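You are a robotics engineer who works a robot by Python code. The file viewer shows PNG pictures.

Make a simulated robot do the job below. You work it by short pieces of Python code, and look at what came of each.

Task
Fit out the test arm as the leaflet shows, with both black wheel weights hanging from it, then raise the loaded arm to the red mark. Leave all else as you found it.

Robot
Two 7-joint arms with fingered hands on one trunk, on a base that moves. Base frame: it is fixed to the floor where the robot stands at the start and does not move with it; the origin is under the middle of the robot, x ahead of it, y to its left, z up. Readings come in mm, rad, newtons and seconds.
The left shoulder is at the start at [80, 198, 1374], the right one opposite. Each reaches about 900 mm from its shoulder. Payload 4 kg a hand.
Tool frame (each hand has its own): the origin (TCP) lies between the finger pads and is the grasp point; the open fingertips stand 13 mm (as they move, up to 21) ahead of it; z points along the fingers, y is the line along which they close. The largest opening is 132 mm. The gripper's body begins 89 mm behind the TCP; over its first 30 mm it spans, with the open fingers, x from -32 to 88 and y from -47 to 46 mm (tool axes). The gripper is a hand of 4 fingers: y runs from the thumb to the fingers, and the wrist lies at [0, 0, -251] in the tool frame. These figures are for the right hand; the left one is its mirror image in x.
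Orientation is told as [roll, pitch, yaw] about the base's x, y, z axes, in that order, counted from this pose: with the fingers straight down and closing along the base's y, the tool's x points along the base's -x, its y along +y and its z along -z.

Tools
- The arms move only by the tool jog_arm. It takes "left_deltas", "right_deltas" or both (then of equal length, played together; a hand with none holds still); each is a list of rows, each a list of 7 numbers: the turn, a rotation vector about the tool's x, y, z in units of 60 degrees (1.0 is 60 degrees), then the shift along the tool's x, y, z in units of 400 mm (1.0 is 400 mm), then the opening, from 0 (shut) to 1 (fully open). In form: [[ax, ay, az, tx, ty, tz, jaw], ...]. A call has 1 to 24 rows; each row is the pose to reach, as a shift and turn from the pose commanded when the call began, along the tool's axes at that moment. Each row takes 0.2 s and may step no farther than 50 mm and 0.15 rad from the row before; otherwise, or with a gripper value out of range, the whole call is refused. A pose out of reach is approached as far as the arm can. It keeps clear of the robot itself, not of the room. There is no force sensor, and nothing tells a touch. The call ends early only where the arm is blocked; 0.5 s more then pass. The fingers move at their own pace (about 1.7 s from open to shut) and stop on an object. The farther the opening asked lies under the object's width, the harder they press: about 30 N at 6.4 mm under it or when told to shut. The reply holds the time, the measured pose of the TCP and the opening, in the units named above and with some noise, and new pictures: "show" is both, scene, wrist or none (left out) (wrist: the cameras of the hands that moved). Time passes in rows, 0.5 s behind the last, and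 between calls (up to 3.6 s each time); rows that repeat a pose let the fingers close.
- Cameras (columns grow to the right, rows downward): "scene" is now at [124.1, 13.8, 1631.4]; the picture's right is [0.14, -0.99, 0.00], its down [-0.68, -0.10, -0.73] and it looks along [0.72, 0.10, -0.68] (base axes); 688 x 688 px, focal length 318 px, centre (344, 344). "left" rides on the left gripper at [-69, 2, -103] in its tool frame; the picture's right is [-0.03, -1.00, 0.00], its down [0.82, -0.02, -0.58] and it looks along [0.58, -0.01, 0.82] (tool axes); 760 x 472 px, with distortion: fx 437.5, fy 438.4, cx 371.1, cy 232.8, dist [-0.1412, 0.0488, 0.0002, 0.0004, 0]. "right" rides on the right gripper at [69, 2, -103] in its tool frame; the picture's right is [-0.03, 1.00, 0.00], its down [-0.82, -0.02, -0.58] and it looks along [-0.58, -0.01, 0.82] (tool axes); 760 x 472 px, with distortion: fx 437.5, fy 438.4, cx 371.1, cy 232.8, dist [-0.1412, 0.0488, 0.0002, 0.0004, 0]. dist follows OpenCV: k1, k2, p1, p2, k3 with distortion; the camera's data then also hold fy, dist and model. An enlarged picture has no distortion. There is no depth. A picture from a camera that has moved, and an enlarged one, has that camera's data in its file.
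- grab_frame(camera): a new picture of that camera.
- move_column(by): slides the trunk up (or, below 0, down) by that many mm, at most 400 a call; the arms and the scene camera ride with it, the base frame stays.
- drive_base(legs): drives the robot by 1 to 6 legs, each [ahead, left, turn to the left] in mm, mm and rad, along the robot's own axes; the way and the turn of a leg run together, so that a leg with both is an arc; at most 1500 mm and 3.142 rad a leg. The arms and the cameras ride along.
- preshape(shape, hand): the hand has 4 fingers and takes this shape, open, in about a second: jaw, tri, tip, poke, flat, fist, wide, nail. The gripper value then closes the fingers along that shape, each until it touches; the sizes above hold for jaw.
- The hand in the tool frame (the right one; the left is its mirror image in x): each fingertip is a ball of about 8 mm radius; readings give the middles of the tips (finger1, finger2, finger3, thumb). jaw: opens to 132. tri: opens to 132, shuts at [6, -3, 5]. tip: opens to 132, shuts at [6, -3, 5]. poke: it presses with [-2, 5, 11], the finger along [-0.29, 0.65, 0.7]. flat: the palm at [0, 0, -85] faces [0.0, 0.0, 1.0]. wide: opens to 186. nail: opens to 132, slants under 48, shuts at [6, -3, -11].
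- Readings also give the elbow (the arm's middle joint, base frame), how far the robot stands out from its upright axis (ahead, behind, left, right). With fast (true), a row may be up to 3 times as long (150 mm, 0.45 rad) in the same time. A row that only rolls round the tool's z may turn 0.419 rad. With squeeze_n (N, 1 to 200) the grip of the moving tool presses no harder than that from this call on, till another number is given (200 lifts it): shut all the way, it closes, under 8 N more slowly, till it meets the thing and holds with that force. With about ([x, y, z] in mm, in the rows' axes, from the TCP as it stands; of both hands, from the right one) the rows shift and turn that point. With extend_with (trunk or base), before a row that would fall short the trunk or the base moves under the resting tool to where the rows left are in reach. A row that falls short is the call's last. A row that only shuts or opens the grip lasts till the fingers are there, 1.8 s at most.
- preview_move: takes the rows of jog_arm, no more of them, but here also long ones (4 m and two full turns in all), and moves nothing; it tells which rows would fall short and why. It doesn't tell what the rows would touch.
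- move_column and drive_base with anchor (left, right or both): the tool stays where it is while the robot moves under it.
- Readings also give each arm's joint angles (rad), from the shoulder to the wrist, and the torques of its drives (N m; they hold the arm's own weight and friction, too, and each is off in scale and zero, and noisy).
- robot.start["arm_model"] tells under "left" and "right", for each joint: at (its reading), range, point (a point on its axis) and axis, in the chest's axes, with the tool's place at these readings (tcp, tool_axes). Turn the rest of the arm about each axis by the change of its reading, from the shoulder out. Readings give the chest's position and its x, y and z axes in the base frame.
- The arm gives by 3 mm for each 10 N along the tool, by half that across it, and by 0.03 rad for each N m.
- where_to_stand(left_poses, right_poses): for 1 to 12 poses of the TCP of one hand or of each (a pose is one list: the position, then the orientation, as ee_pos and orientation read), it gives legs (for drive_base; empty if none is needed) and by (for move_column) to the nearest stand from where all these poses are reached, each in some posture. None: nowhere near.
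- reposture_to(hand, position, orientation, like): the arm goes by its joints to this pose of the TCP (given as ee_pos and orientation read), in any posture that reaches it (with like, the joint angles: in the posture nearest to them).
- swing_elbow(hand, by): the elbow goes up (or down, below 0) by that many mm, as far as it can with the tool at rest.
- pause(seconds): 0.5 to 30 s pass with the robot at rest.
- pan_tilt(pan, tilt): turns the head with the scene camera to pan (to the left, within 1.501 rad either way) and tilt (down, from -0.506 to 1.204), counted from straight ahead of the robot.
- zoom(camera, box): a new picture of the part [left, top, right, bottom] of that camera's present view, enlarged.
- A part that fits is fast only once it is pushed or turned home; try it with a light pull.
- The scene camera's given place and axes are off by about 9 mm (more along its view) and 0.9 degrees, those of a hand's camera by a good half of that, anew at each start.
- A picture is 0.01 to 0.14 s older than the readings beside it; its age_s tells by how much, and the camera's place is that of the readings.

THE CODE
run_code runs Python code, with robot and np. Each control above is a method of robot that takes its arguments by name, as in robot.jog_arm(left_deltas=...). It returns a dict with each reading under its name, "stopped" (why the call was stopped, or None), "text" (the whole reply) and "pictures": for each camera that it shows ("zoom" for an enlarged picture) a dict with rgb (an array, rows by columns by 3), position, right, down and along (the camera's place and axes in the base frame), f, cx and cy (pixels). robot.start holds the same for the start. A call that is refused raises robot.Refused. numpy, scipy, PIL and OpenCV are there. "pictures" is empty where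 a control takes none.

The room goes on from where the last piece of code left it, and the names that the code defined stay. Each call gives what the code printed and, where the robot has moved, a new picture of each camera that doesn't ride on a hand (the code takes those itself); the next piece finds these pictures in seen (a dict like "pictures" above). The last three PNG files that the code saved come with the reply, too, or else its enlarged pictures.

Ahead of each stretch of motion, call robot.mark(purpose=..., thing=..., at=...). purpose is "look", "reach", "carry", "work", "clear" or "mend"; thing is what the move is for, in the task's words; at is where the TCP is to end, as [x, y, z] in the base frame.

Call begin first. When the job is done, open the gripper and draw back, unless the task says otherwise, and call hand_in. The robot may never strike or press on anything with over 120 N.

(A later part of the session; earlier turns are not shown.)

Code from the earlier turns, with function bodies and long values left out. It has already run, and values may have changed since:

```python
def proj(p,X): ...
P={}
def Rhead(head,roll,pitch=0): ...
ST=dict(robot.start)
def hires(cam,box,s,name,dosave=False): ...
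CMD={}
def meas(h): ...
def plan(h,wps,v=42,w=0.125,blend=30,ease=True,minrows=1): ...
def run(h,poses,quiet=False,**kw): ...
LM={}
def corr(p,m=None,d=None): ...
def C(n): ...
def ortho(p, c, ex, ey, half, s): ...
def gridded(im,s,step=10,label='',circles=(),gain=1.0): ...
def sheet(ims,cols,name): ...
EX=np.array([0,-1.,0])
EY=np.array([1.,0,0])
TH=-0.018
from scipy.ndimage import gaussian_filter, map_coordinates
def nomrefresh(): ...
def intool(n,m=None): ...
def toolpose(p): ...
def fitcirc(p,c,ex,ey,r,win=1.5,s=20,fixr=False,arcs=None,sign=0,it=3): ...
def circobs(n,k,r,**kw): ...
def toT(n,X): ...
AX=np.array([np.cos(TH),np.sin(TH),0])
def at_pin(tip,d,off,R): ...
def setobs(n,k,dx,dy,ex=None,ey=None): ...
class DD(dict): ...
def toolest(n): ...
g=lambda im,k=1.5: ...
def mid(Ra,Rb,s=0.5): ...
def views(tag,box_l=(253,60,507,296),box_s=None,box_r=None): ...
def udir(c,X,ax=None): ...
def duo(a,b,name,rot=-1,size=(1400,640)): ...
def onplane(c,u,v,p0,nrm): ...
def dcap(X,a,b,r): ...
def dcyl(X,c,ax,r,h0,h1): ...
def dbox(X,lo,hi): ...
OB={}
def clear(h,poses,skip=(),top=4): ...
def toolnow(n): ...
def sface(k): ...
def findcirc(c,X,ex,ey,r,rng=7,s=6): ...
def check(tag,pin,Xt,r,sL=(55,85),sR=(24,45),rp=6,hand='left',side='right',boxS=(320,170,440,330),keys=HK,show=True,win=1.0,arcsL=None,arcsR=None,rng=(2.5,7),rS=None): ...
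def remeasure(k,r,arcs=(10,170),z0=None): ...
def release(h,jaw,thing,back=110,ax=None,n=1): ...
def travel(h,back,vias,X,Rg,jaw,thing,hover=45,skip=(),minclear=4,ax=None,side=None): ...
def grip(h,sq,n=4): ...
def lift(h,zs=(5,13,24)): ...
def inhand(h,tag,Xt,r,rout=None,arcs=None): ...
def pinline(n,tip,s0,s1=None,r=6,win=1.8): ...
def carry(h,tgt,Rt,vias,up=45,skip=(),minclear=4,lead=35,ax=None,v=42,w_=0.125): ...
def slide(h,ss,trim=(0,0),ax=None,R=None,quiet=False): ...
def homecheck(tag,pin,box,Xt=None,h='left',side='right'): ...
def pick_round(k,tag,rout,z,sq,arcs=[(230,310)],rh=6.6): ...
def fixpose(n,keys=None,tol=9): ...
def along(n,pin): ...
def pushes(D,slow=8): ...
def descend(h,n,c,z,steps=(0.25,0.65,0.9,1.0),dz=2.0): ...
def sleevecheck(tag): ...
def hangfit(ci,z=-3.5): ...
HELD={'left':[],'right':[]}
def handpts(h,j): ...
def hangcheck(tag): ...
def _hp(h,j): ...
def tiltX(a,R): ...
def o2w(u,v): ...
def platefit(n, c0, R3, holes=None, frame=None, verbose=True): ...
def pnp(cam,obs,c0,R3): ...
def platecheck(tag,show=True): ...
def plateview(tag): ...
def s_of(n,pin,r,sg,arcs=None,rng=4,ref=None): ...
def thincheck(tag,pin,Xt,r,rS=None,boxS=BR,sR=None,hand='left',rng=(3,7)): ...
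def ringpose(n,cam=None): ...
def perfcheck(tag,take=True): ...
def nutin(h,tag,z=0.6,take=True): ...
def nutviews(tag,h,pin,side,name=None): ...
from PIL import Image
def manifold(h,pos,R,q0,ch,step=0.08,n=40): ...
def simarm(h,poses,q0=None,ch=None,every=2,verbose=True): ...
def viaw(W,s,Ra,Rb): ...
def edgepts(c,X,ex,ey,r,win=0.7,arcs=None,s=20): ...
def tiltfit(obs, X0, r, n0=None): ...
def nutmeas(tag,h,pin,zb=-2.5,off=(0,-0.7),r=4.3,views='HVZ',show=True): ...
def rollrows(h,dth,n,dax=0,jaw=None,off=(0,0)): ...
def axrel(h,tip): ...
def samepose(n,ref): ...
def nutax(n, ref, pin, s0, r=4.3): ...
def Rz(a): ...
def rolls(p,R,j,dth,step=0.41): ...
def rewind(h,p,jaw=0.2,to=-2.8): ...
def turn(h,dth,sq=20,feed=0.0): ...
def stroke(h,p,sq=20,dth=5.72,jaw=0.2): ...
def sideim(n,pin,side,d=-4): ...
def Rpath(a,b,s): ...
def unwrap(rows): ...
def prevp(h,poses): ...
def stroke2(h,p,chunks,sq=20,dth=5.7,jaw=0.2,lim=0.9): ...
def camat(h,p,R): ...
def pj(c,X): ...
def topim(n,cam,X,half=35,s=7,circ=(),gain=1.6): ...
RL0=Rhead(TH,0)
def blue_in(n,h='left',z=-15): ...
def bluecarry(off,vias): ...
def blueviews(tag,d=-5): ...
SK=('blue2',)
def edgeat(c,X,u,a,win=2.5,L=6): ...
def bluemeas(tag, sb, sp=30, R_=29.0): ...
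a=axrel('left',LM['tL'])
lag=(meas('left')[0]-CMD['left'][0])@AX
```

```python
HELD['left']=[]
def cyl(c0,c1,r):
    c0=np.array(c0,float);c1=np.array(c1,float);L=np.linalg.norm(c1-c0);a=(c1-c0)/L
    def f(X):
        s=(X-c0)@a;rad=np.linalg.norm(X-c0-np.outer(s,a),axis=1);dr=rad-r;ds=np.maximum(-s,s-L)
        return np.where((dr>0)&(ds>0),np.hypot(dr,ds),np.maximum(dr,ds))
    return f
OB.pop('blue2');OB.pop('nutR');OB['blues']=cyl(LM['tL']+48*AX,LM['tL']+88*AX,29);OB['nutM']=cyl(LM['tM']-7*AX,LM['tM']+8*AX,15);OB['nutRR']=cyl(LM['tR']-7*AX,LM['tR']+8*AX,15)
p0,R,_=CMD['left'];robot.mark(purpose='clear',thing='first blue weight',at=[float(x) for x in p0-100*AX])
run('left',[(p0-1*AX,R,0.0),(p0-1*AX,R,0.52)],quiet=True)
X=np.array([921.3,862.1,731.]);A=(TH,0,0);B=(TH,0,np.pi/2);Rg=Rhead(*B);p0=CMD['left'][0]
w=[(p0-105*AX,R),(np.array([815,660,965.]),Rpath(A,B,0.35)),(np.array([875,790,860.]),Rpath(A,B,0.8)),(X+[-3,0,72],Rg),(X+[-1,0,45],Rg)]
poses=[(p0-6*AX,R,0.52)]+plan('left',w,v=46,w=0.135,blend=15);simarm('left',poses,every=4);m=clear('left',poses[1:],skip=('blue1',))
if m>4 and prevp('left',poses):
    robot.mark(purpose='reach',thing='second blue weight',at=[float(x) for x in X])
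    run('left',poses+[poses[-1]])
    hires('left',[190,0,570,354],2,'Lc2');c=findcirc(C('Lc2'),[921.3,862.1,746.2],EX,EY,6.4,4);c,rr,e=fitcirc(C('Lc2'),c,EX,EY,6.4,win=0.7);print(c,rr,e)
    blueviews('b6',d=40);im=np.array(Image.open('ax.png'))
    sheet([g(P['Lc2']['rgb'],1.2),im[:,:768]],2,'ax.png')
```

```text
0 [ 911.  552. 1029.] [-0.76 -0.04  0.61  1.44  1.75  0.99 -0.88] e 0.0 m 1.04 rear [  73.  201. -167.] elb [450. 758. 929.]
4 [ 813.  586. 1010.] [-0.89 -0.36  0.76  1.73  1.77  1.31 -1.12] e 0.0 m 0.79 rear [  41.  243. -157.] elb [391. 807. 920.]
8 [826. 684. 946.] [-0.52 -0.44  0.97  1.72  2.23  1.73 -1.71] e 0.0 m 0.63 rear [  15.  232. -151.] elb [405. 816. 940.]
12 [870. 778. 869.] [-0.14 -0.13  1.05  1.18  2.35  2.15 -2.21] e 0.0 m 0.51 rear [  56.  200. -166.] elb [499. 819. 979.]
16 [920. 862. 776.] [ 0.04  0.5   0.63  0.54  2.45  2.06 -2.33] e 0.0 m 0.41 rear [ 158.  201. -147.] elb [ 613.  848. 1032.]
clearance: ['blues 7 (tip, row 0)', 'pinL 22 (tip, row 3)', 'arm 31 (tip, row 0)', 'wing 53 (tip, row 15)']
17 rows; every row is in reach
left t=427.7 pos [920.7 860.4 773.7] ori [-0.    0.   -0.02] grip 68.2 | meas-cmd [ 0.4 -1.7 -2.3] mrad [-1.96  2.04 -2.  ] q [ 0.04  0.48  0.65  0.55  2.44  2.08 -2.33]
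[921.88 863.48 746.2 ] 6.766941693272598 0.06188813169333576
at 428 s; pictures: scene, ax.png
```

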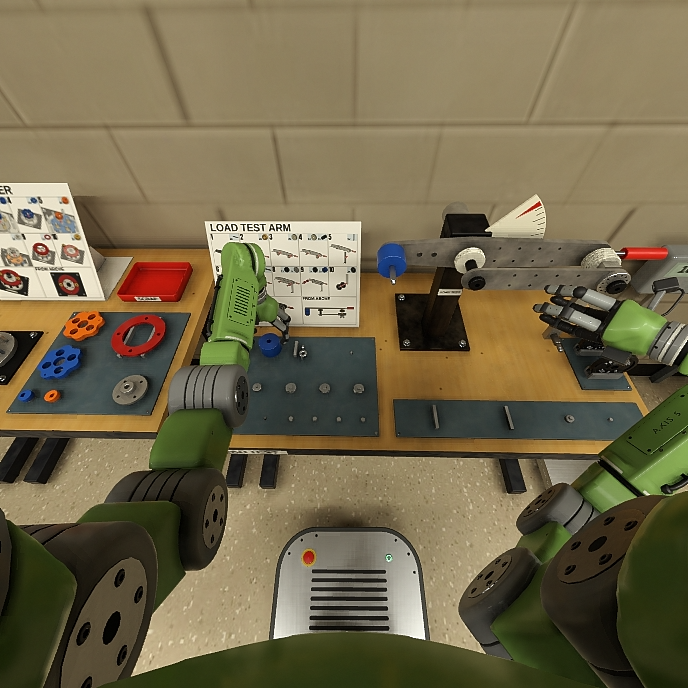

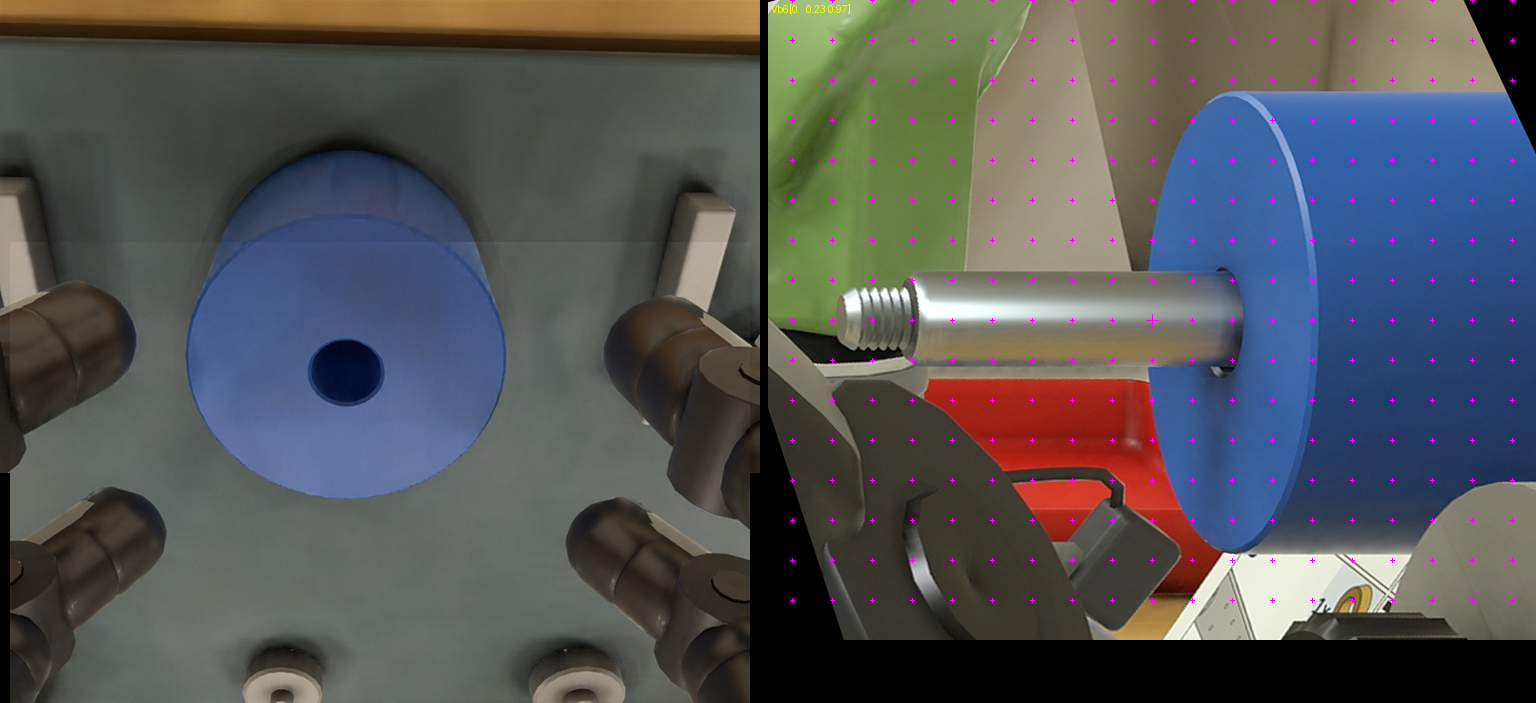

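```python
p0,R,j=CMD['left'];pg=np.array([921.2,864.7,732.5])
run('left',[(np.r_[p0[:2]+(pg[:2]-p0[:2])*min(1,s*2),p0[2]+(pg[2]-p0[2])*s],R,j) for s in(0.25,0.65,0.9,1.0)])
grip('left',35,n=2)
robot.mark(purpose='carry',thing='second blue weight',at=[float(x) for x in LM['tL']+23*AX])
lift('left',(5,14,28))
hires('left',[190,60,570,414],2,'Gc2');cb=blue_in('Gc2')
assert abs(cb[0])<3 and ST['left_grip_width']>35
HELD['left']=[([x,y,z],10) for z in(-6,14) for x,y in((20,0),(-20,0),(0,20),(0,-20),(14,14),(-14,14),(14,-14),(-14,-14))]
SK=('blue1',)
bluecarry([-0.7,cb[1]-3.2,24.0],[((870,775,870),0.33),((805,625,985),0.8)])
blueviews('c3');bluemeas('c3',((-36,-16),(-44,)),sp=34)
```

```text
left t=428.8 pos [922.5 863.6 733.4] ori [-0.    0.   -0.02] grip 68.2 | meas-cmd [ 1.3 -1.1  0.9] mrad [-1.96  2.04 -1.  ] q [ 0.04  0.53  0.51  0.53  2.52  1.92 -2.26]
left t=430.5 pos [922.7 862.7 731.4] ori [-0.    0.   -0.02] grip 39.8 | meas-cmd [ 1.5 -2.  -1.1] mrad [-1.96  2.04 -2.  ] q [ 0.04  0.53  0.51  0.54  2.52  1.92 -2.26]
[[-17.7, 27.9, 4.8], [17.7, 27.8, 4.3], [18.3, -27.1, 4.4], [-19.7, -26.1, 4.7]]
hole [  0.28   1.16 -15.  ] r 6.74 e 0.06 rim [  0.21   1.03 -15.  ] r 28.10 e 0.05
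0 [920. 863. 781.] [ 0.05  0.47  0.67  0.57  2.43  2.09 -2.35] e 0.0 m 0.43 rear [ 153.  200. -150.] elb [ 611.  849. 1028.]
4 [870. 774. 870.] [-0.16 -0.27  1.07  1.31  2.44  1.94 -2.08] e 0.0 m 0.42 rear [  34.  204. -162.] elb [468. 822. 963.]
8 [824. 670. 951.] [-0.6  -0.5   0.92  1.77  2.18  1.52 -1.53] e 0.0 m 0.65 rear [  12.  242. -147.] elb [386. 826. 930.]
12 [ 801.  559. 1027.] [-0.99 -0.31  0.69  1.69  1.56  1.25 -0.95] e 0.0 m 0.84 rear [  50.  240. -159.] elb [394. 801. 915.]
13 [ 820.  554. 1029.] [-0.95 -0.26  0.68  1.65  1.58  1.2  -0.92] e 0.0 m 0.89 rear [  53.  232. -162.] elb [403. 791. 916.]
clearance: ['pinL 11 (held, row 13)', 'table 50 (held, row 0)', 'blues 55 (held, row 13)', 'wing 66 (held, row 0)']
14 rows; every row is in reach
left t=435.0 pos [ 820.2  549.7 1027.1] ori [ 0.09 -1.56 -0.11] grip 40.1 | meas-cmd [ 0.42 -4.73 -2.39] mrad [ 0.72  6.76 -7.  ] q [-0.96 -0.25  0.69  1.64  1.59  1.21 -0.94]
[-30.49  -2.68  -3.09]
Vc3 pin -0.62 weight-pin [[1.37], [-3.03]] [0.   0.23 0.97]
Zc3 pin 0.65 weight-pin [[-3.18, -2.62]] [ 0.02  0.98 -0.18]
at 435 s; pictures: scene, ax.png
```

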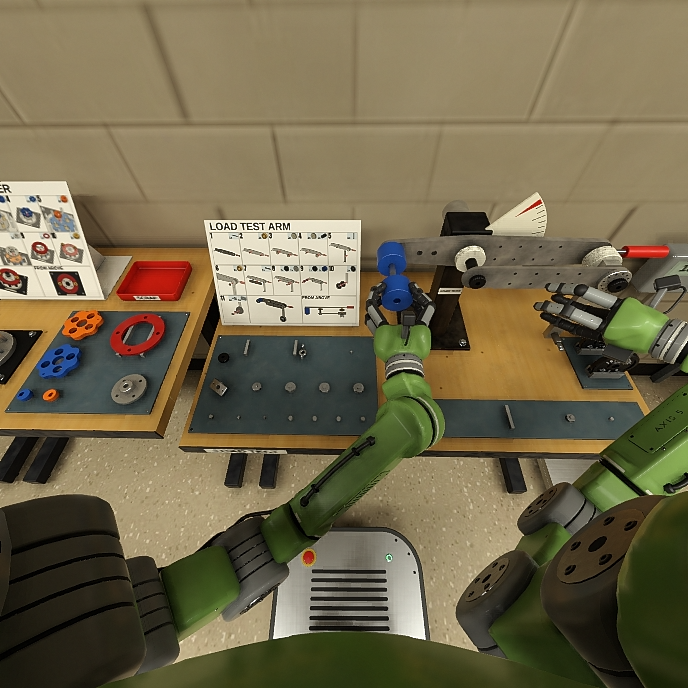

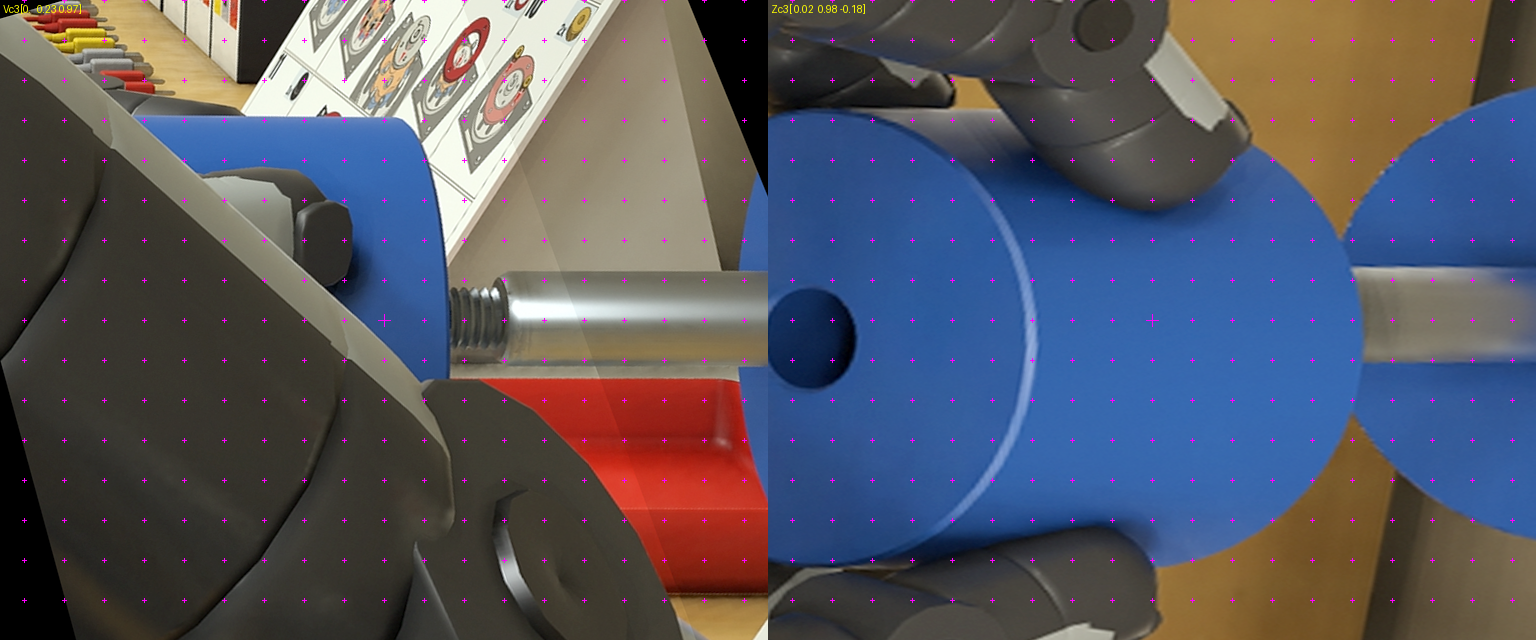

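```python
slide('left',[1,2.5],trim=(2.4,2.4));print(axrel('left',LM['tL']))
blueviews('c4');bluemeas('c4',((-26,-12),(-40,)),sp=34)
```

```text
left t=436.0 pos [ 823.3  552.2 1030. ] ori [ 1.   -1.57 -1.03] grip 40.1 | meas-cmd [ 1.02 -4.58 -1.89] mrad [ 1.54  0.93 -7.  ] q [-0.94 -0.26  0.7   1.64  1.6   1.19 -0.94]
[-27.44  -0.12  -0.19]
Vc4 pin -1.42 weight-pin [[0.77], [0.62]] [0.   0.23 0.97]
Zc4 pin 0.70 weight-pin [[-0.08, 0.13]] [ 0.02  0.98 -0.18]
at 436 s; pictures: scene, ax.png
```

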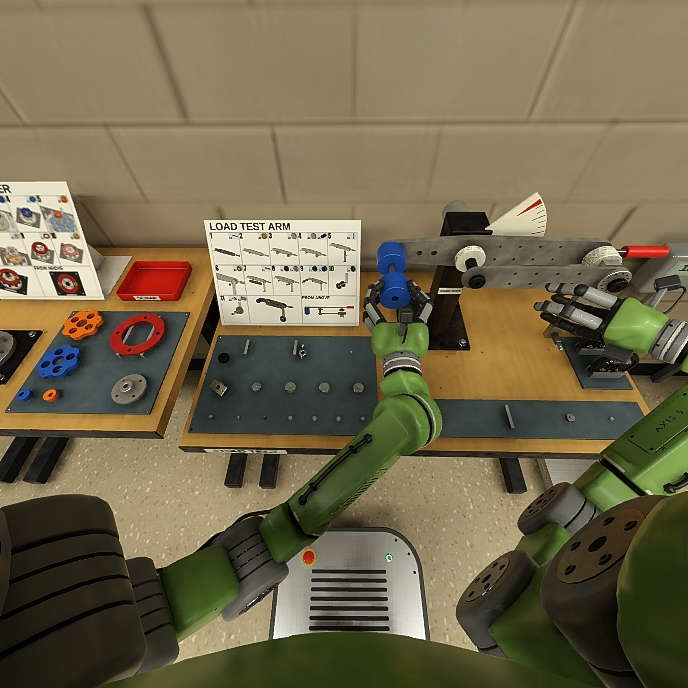

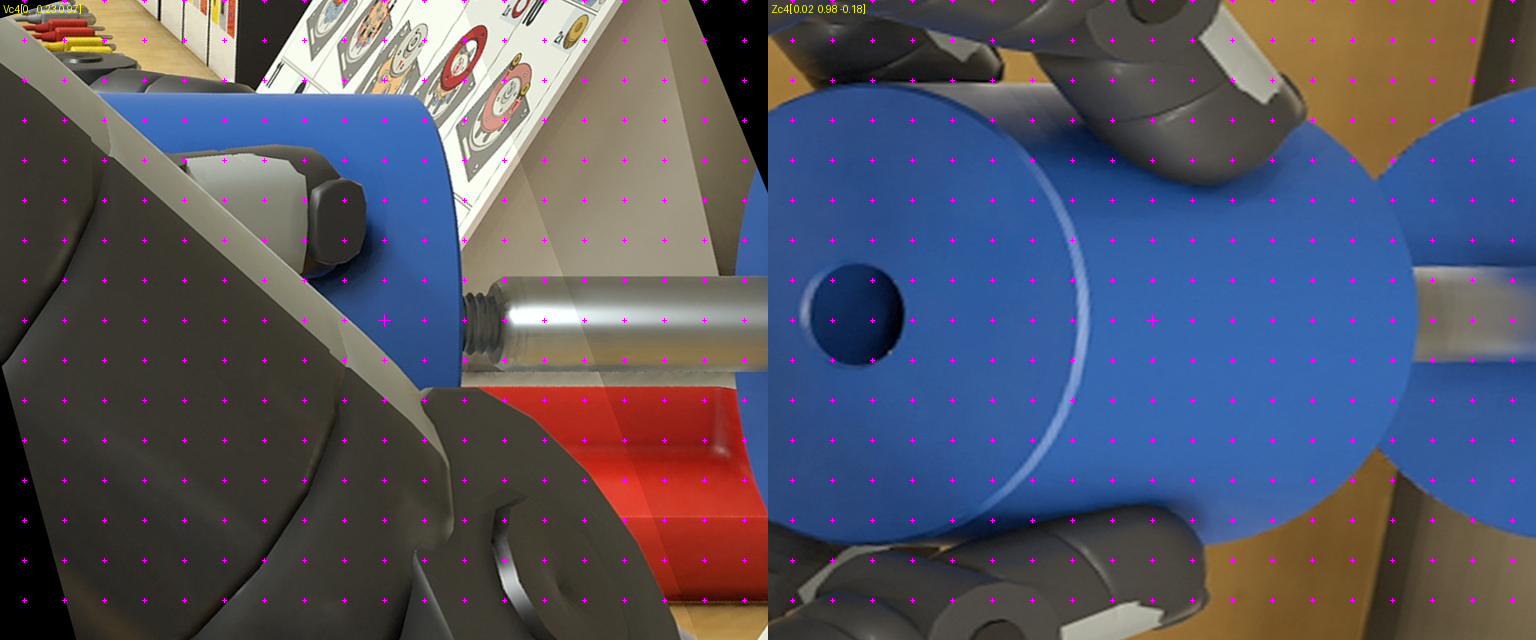

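```python
slide('left',[2,6,10,14,19],trim=(-0.3,0.2));a=axrel('left',LM['tL']);lag=(meas('left')[0]-CMD['left'][0])@AX;print(a,lag)
if lag>-2:
    D=47.9-25.0-a[0]+4.5
    slide('left',[5,15,D-8,D-2.5,D,D],trim=(-0.8,0));print(axrel('left',LM['tL']),ST['left_joint torques'])
blueviews('c5',d=28)
```

```text
left t=437.6 pos [ 841.8  552.1 1031.4] ori [ 1.04 -1.57 -1.06] grip 40.1 | meas-cmd [ 0.53 -4.04 -0.69] mrad [ 2.44  1.36 -6.  ] q [-0.9  -0.22  0.69  1.6   1.64  1.15 -0.94]
[-8.94  0.11  1.21] 0.5985729828449574
left t=439.4 pos [ 873.8  552.2 1030.9] ori [ 1.25 -1.57 -1.28] grip 40.1 | meas-cmd [-3.81 -2.48 -1.19] mrad [ 4.59  1.4  -4.  ] q [-0.83 -0.14  0.68  1.52  1.7   1.07 -0.93]
[23.05  0.79  0.71] [2.72, 20.28, 15.59, 6.48, -2.64, -2.95, 0.03]
at 439 s; pictures: scene, ax.png
```

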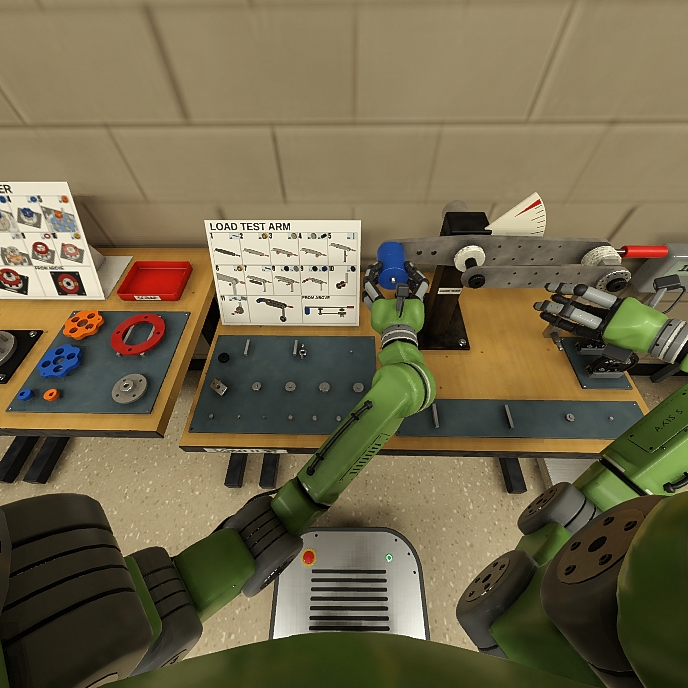

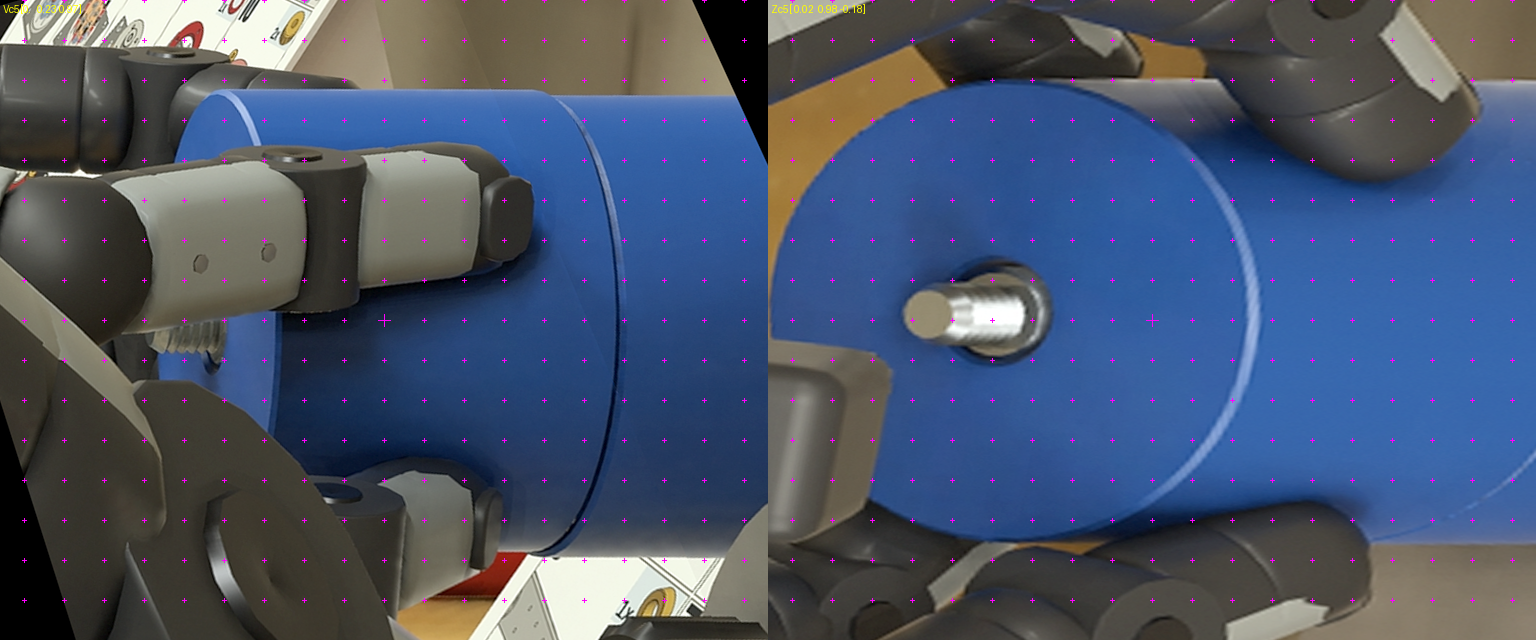

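```python
ims=[topim('Zn3','scene',[883,988,722],circ=[4.3,13],half=40,s=6.5),topim('Zr3','scene',[789,982,721],half=40,s=6.5),topim('Zw3','scene',[900,768,717],half=40,s=6.5,circ=[5,10.5])]
sheet(ims,3,'ax.png')
c=findcirc(C('Zn3'),[883,988,722],EX,EY,4.3,6);print(fitcirc(C('Zn3'),c,EX,EY,4.3,win=0.7))
```

```text
(array([882.76, 988.81, 722.  ]), np.float64(4.186258310546691), 0.08815610214189627)
at 439 s; pictures: ax.png
```

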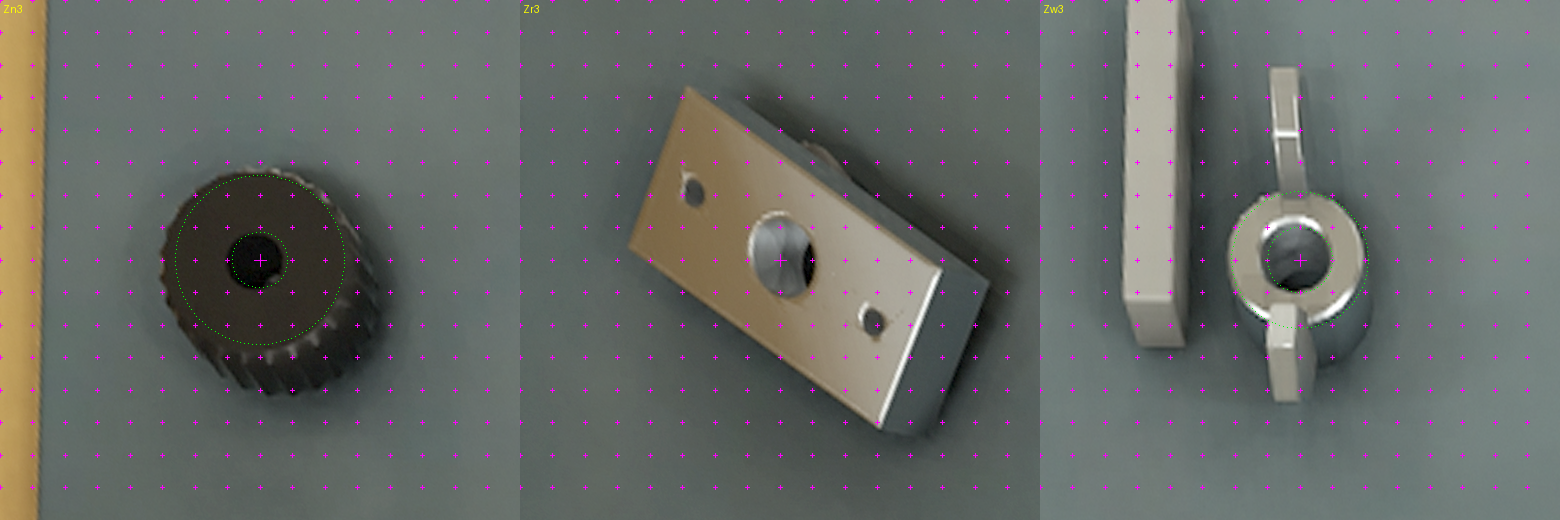

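```python
HELD['left']=[];OB.pop('blue1');OB['blues']=cyl(LM['tL']+8*AX,LM['tL']+88*AX,29)
p0,R,_=CMD['left'];robot.mark(purpose='clear',thing='second blue weight',at=[float(x) for x in p0-65*AX])
p1=p0-3*AX+[0,-1.5,-0.8]
run('left',[(p1,R,0.0),(p1,R,0.52)],quiet=True)
X=np.array([882.8,988.8,722.]);A=(TH,0,0);B=(TH,-2.0,np.pi/2);Rg=Rhead(*B)
w=[(p1-70*AX,R,0.52),(np.array([805,680,975.]),Rpath(A,B,0.3),0.3),(np.array([835,870,870.]),Rpath(A,B,0.72),0.25),(X+[-3,0,72],Rg),(X+[-1,1,42],Rg)]
poses=[(p1-6*AX,R,0.52)]+plan('left',w,v=46,w=0.135,blend=15);simarm('left',poses,every=4);m=clear('left',poses[1:],skip=('nut3',))
if m>4 and prevp('left',poses):
    robot.mark(purpose='reach',thing='third knurled nut',at=[float(x) for x in X])
    run('left',poses+[poses[-1]])
    hires('left',[190,0,570,354],2,'Ld2');c=findcirc(C('Ld2'),X,EX,EY,4.3,4);c,rr,e=fitcirc(C('Ld2'),c,EX,EY,4.3,win=0.7);print(c,rr,e)
    blueviews('c6',d=20);im=np.array(Image.open('ax.png'))
    hires('left',[0,0,760,472],2,'Ld2w')
    sheet([g(np.array(Image.fromarray(P['Ld2w']['rgb']).resize((1000,640))),1.2),im[:,:768]],2,'ax.png')
```

```text
0 [ 869.  553. 1031.] [-0.84 -0.16  0.68  1.54  1.69  1.09 -0.92] e 0.0 m 0.98 rear [  60.  217. -165.] elb [427. 771. 919.]
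4 [ 805.  601. 1010.] [-0.9  -0.38  0.76  1.79  1.73  1.37 -0.94] e 0.0 m 0.77 rear [  39.  246. -155.] elb [388. 812. 914.]
8 [807. 690. 970.] [-0.59 -0.49  0.83  1.95  2.14  1.59 -0.96] e 0.0 m 0.61 rear [  12.  241. -148.] elb [376. 832. 918.]
12 [821. 784. 917.] [-0.23 -0.41  0.88  1.83  2.3   1.94 -0.98] e 0.0 m 0.56 rear [  13.  212. -154.] elb [409. 827. 926.]
16 [838. 879. 864.] [ 0.11 -0.19  0.9   1.49  2.37  2.25 -1.01] e 0.0 m 0.49 rear [  46.  193. -165.] elb [473. 849. 944.]
20 [872. 967. 808.] [ 0.25  0.25  0.73  0.94  2.28  2.33 -0.81] e 0.0 m 0.53 rear [ 118.  207. -162.] elb [563. 888. 987.]
22 [882. 990. 764.] [ 0.29  0.44  0.52  0.8   2.37  2.19 -0.65] e 0.0 m 0.49 rear [ 146.  217. -151.] elb [588. 902. 994.]
clearance: ['blues 7 (tip, row 0)', 'pinL 29 (tip, row 3)', 'table 44 (tip, row 21)', 'rect 48 (tip, row 21)']
23 rows; every row is in reach
left t=446.8 pos [883.5 987.7 762.7] ori [-0.01 -0.    1.98] grip 33.8 | meas-cmd [ 1.7 -2.1 -1.3] mrad [ 2.91 -4.18 -1.  ] q [ 0.28  0.43  0.54  0.8   2.37  2.19 -0.64]
[883.53 989.91 722.  ] 4.2986858528173 0.019567387281688907
at 447 s; pictures: scene, ax.png
```

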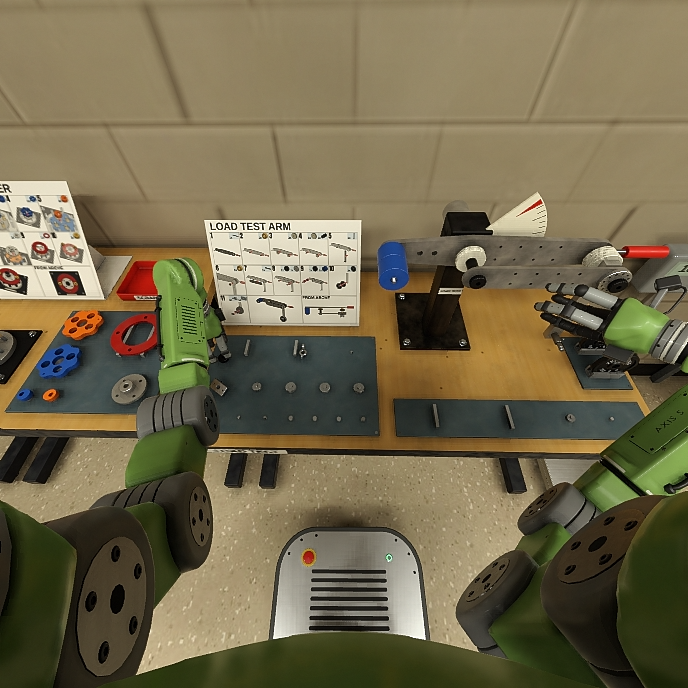

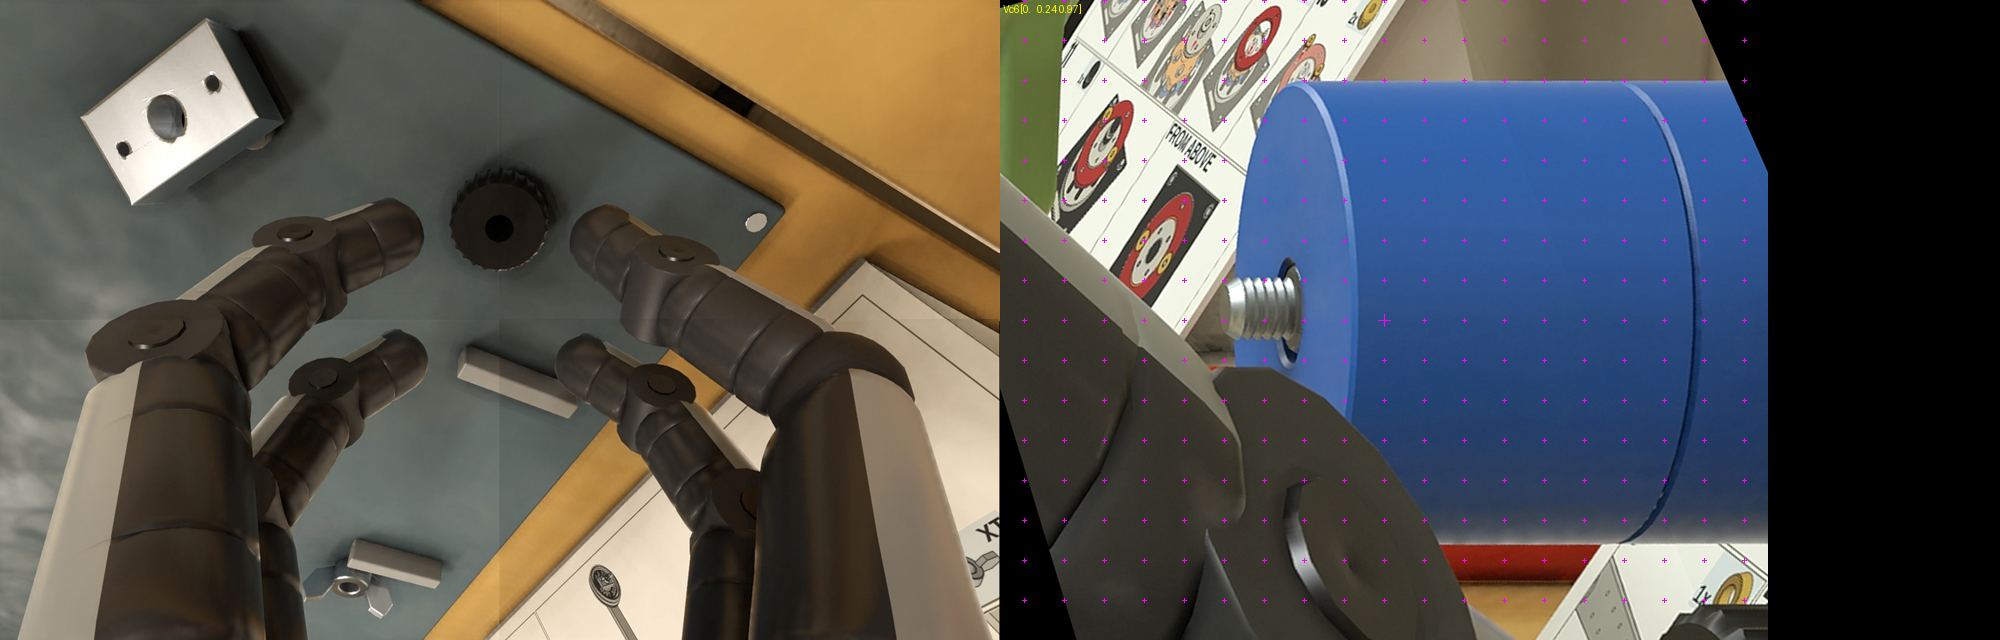

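```python
hires('left',[20,0,273,158],3,'Lrect1');hires('left',[240,380,366,460],6,'Lwing1')
p0,R,j=CMD['left'];pg=np.array([882.0,991.2,722.2])
run('left',[(np.r_[p0[:2]+(pg[:2]-p0[:2])*min(1,s*2),p0[2]+(pg[2]-p0[2])*s],R,j) for s in(0.25,0.65,0.9,1.0)])
grip('left',20,n=2)
RN=Rhead(TH,-np.pi)
robot.mark(purpose='carry',thing='knurled nut for the left pin',at=[float(x) for x in LM['tL']-12*AX])
lift('left');cn=nutin('left','d3',z=0.0)
hires('left',[190,0,570,354],2,'Ld3');sheet([g(P['Ld3']['rgb'],1.5),g(P['Lrect1']['rgb'],1.0)],2,'ax.png')
```

```text
left t=447.9 pos [882.6 989.7 722.2] ori [-0.   -0.    1.98] grip 33.8 | meas-cmd [ 0.6 -1.5  0. ] mrad [ 4.35 -2.47 -1.01] q [ 0.28  0.46  0.42  0.78  2.46  2.04 -0.56]
left t=449.6 pos [882.8 989.6 722.5] ori [-0.   -0.    1.98] grip 3.5 | meas-cmd [ 0.8 -1.6  0.3] mrad [ 2.51 -3.27 -1.  ] q [ 0.28  0.46  0.42  0.78  2.46  2.04 -0.56]
[[-17.6, 5.0, 2.8], [17.9, 5.5, 4.2], [18.0, -5.1, 4.0], [-19.3, -5.6, 3.1]]
nut hole in tool [ 0.02 -0.37  0.  ] r 4.32 e 0.02
at 451 s; pictures: scene, ax.png
```

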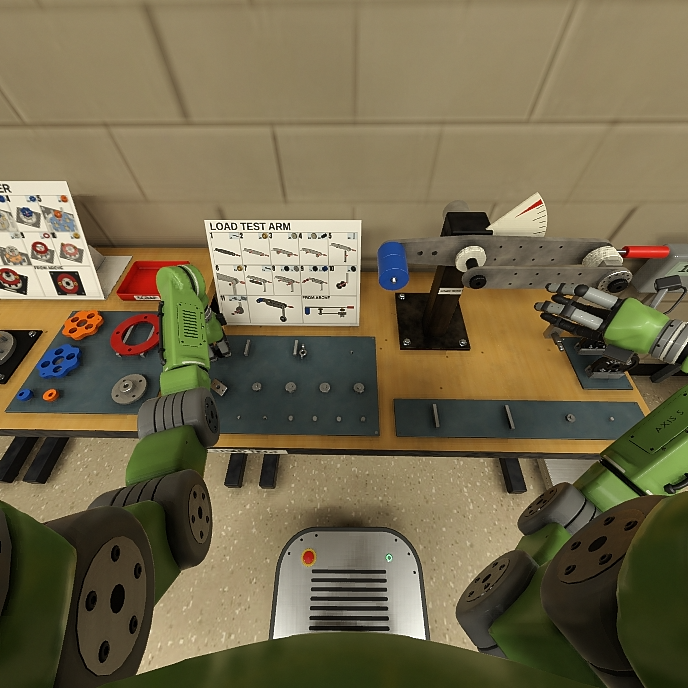

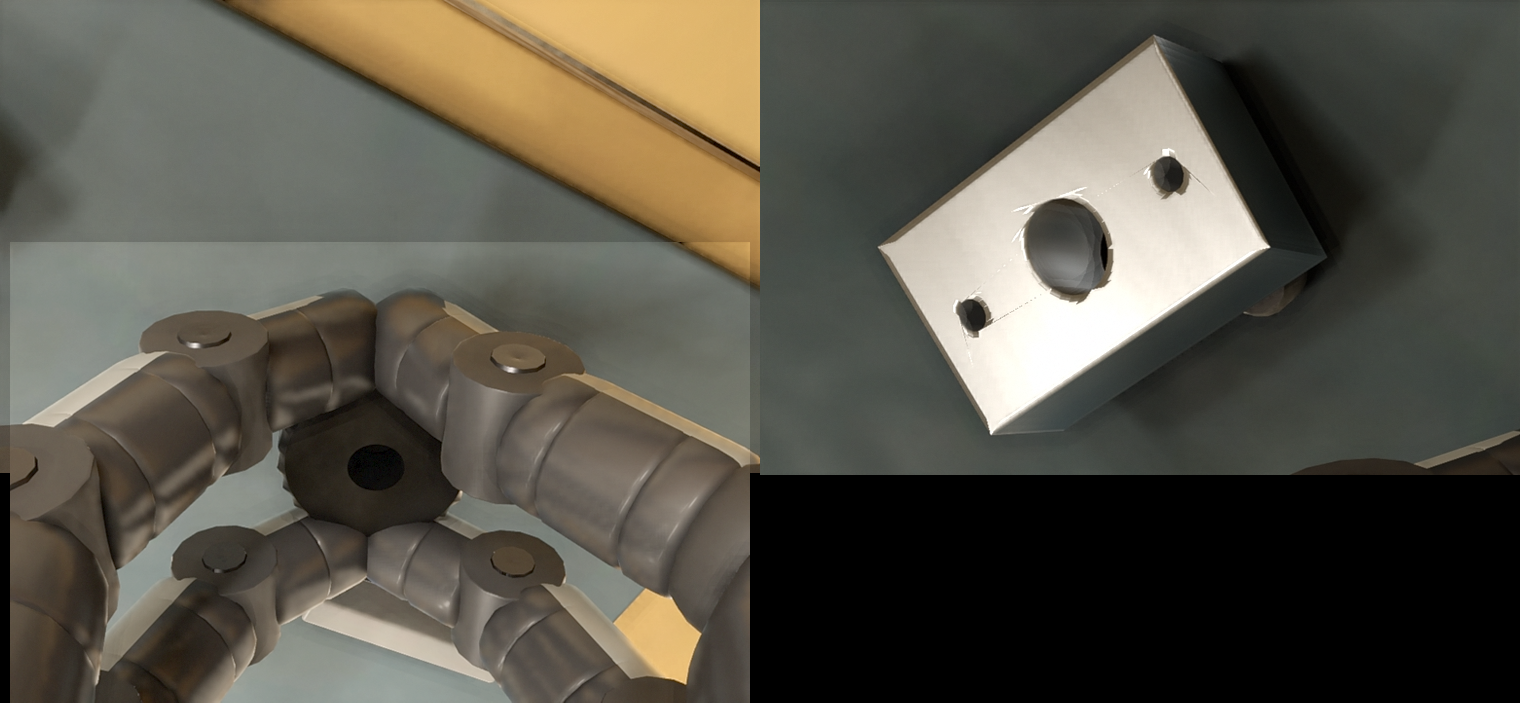

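```python
HELD['left']=[([0,0,7],14)]
tgt=at_pin(LM['tL'],-7.5,[0,-0.37,15.2],RN)+[0,2.5,0];A=(TH,-2.0,np.pi/2);B=(TH,-np.pi,0);p0=CMD['left'][0]
w=[(p0+[0,0,25],None),(np.array([850,850,870.]),Rpath(A,B,0.33)),(np.array([805,660,985.]),Rpath(A,B,0.78)),(tgt-22*AX,RN),(tgt,RN)]
poses=plan('left',w,v=46,w=0.135,blend=25);simarm('left',poses,every=4);m=clear('left',poses,skip=('nut3',))
if m>2 and prevp('left',poses):
    run('left',poses+[poses[-1]]);print(axrel('left',LM['tL']))
    nutviews('d4','left','tL','right')
    ims=[]
    for n in('Vd4','Zd4'):
        c=C(n);X=LM['tL']-6*AX;u=udir(c,X);ims.append(gridded(ortho(c,X,AX,u,(24,19),16),16,step=2,gain=1.8,label=n))
    sheet(ims,2,'ax.png')
```

```text
0 [882. 989. 767.] [ 0.29  0.42  0.54  0.81  2.36  2.21 -0.65] e 0.0 m 0.50 rear [ 144.  216. -153.] elb [586. 903. 992.]
4 [856. 877. 851.] [ 0.11 -0.1   0.78  1.49  2.44  2.2  -0.15] e 0.0 m 0.42 rear [  61.  195. -167.] elb [484. 852. 937.]
8 [830. 766. 921.] [-0.21 -0.32  0.66  1.99  2.48  1.82  0.6 ] e 0.0 m 0.39 rear [  26.  208. -159.] elb [404. 832. 906.]
12 [806. 653. 987.] [-0.73 -0.32  0.51  2.09  2.01  1.46  1.47] e 0.0 m 0.47 rear [  39.  232. -159.] elb [379. 829. 894.]
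16 [ 828.  554. 1030.] [-0.93 -0.06  0.35  1.85  1.64  1.21  2.12] e 0.0 m 0.71 rear [  72.  204. -167.] elb [413. 780. 894.]
clearance: ['pinL 2 (held, row 16)', 'blues 10 (held, row 16)', 'table 39 (held, row 0)', 'rect 62 (dist, row 0)']
at 451 s; pictures: none, as the robot has not moved
```

```python
def fineviews(tag,pin,d=-6):
    ims=[]
    for n in('V'+tag,'Z'+tag):
        c=C(n);X=LM[pin]+d*AX;u=udir(c,X);ims.append(gridded(ortho(c,X,AX,u,(24,19),16),16,step=2,gain=1.8,label=n+str(u.round(2))))
    sheet(ims,2,'ax.png')
if prevp('left',poses):
    run('left',poses+[poses[-1]]);print(axrel('left',LM['tL']))
    nutviews('d4','left','tL','right');fineviews('d4','tL')
```

```text
17 rows; every row is in reach
left t=454.7 pos [ 828.3  550.3 1030.6] ori [-0.13  1.57  2.99] grip 0.1 | meas-cmd [ 0.27 -4.06  0.41] mrad [0.26 1.78 0.41] q [-0.94 -0.03  0.31  1.87  1.63  1.22  2.11]
[-22.4   -1.93   0.41]
at 455 s; pictures: scene, cd4.png, ax.png
```

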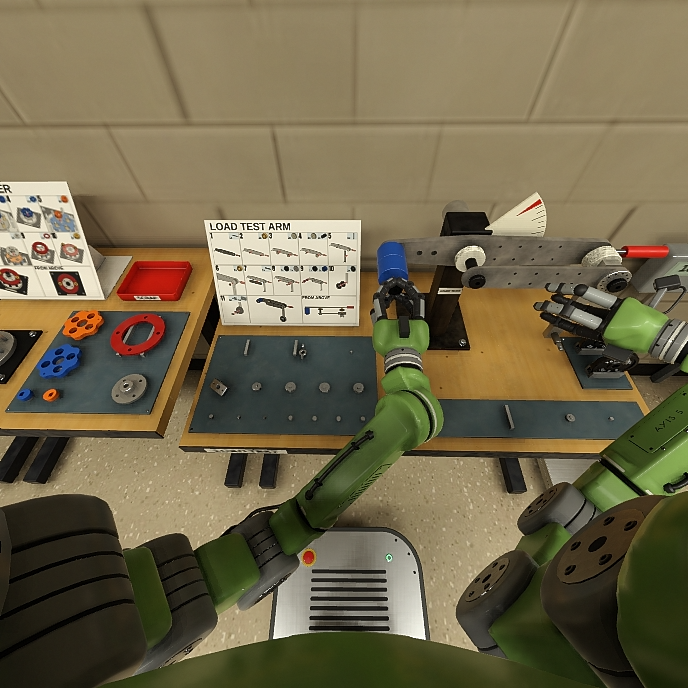

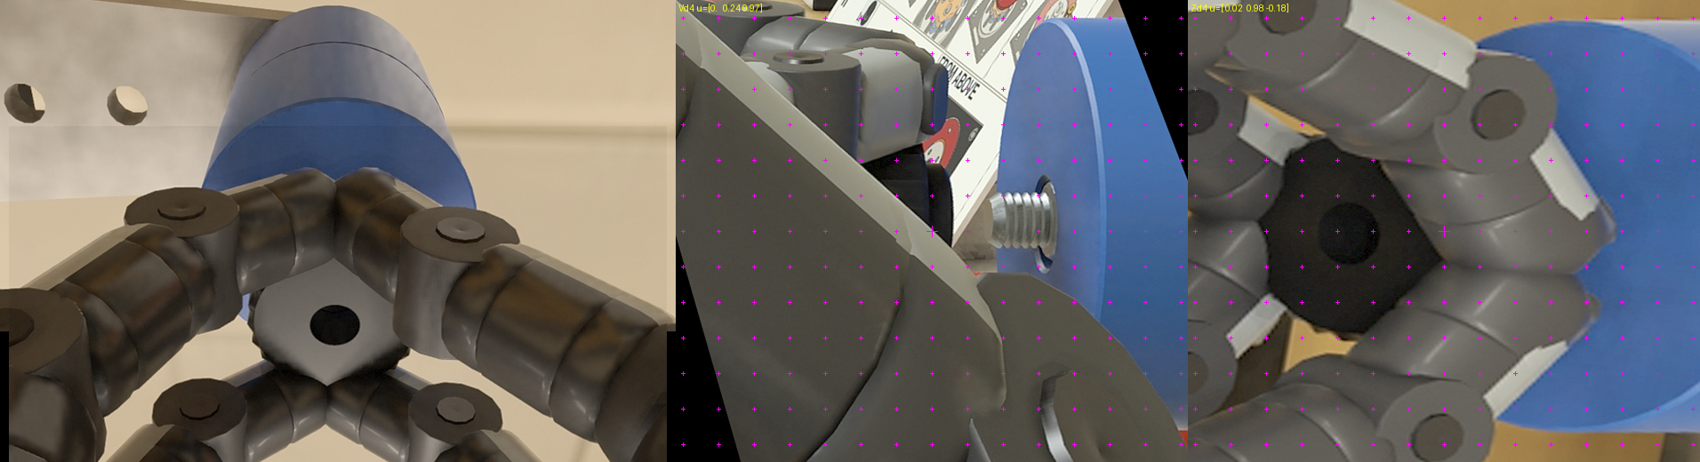

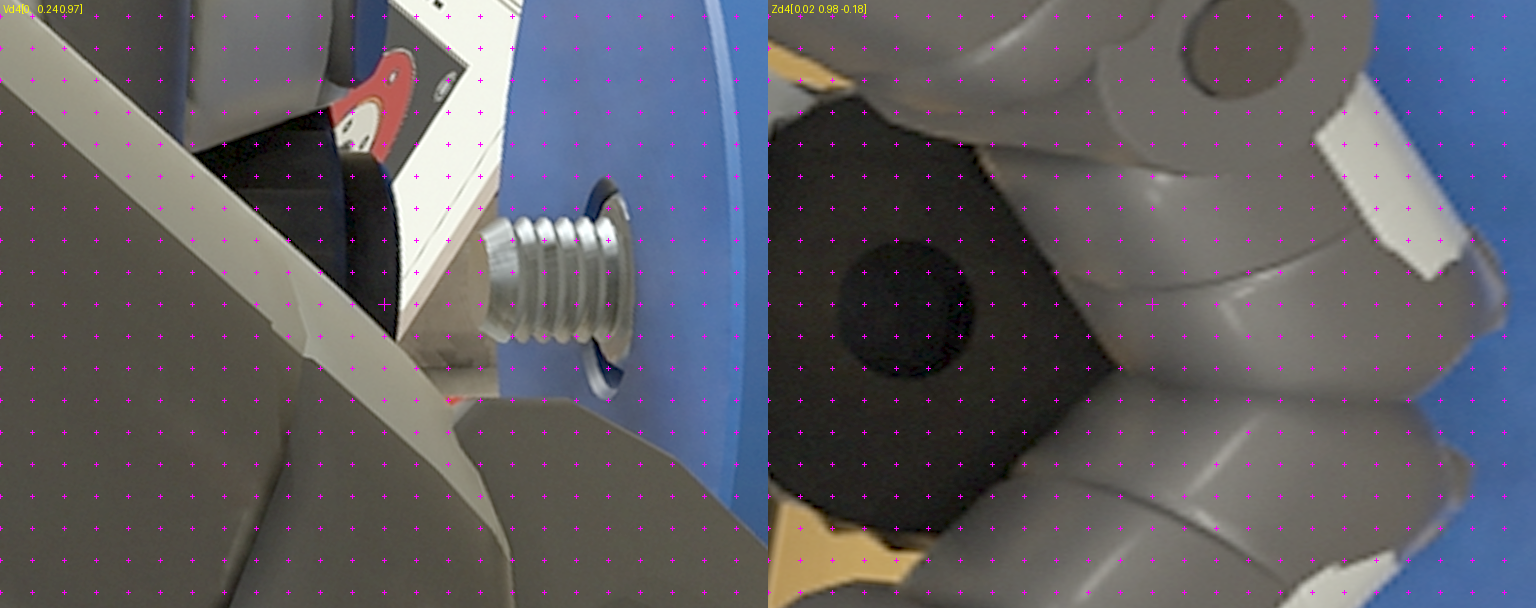

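```python
slide('left',[2,6,10,13,14.5],trim=(0.7,-0.2));a0=axrel('left',LM['tL']);print(a0,ST['left_joint torques'])
ims=[sideim('Vd5','tL','right')]
if a0[0]+15.2>1.2:
    robot.mark(purpose='work',thing='knurled nut on the left pin',at=[float(x) for x in meas('left')[0]])
    p,R,_=CMD['left'];run('left',rolls(p,R,0.0,5.0));a1=axrel('left',LM['tL']);print(a1,ST['left_joint torques'])
    pL_=CMD['left'][0].copy();d=a1[0]-(pL_-LM['tL'])@AX
    slide('left',[d/2-1,d-3.5,d-3.5]);print(axrel('left',LM['tL']),ST['left_joint torques'])
    ims.append(sideim('Vd6','tL','right'))
sheet(ims,2,'ax.png')
```

```text
left t=456.0 pos [ 838.8  551.3 1030.3] ori [-1.19  1.57  1.94] grip 0.1 | meas-cmd [-3.73 -3.5   0.31] mrad [2.61 1.   3.41] q [-0.91 -0.01  0.3   1.85  1.66  1.19  2.12]
[-11.92  -0.74   0.11] [3.02, 13.94, 9.36, 2.93, -0.65, -1.14, 0.0]
left t=459.0 pos [ 839.1  553.  1031.6] ori [ 1.58  0.29 -1.58] grip 0.1 | meas-cmd [-3.43 -1.8   1.61] mrad [-1.69 -4.97  4.32] q [-0.91 -0.43  1.11  1.27  1.55  1.11 -2.62]
[-11.65   0.96   1.41] [-0.09, 10.06, 10.78, 2.88, 0.08, -1.42, 0.05]
left t=459.7 pos [ 838.4  552.5 1030.2] ori [ 1.57  0.29 -1.58] grip 0.1 | meas-cmd [ 2.77 -2.43  0.21] mrad [ 0.33 -4.04  4.6 ] q [-0.92 -0.45  1.11  1.28  1.55  1.11 -2.63]
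[-12.35   0.45   0.01] [-1.95, 7.85, 10.02, 3.44, -0.21, -0.67, 0.0]
at 460 s; pictures: scene, ax.png
```

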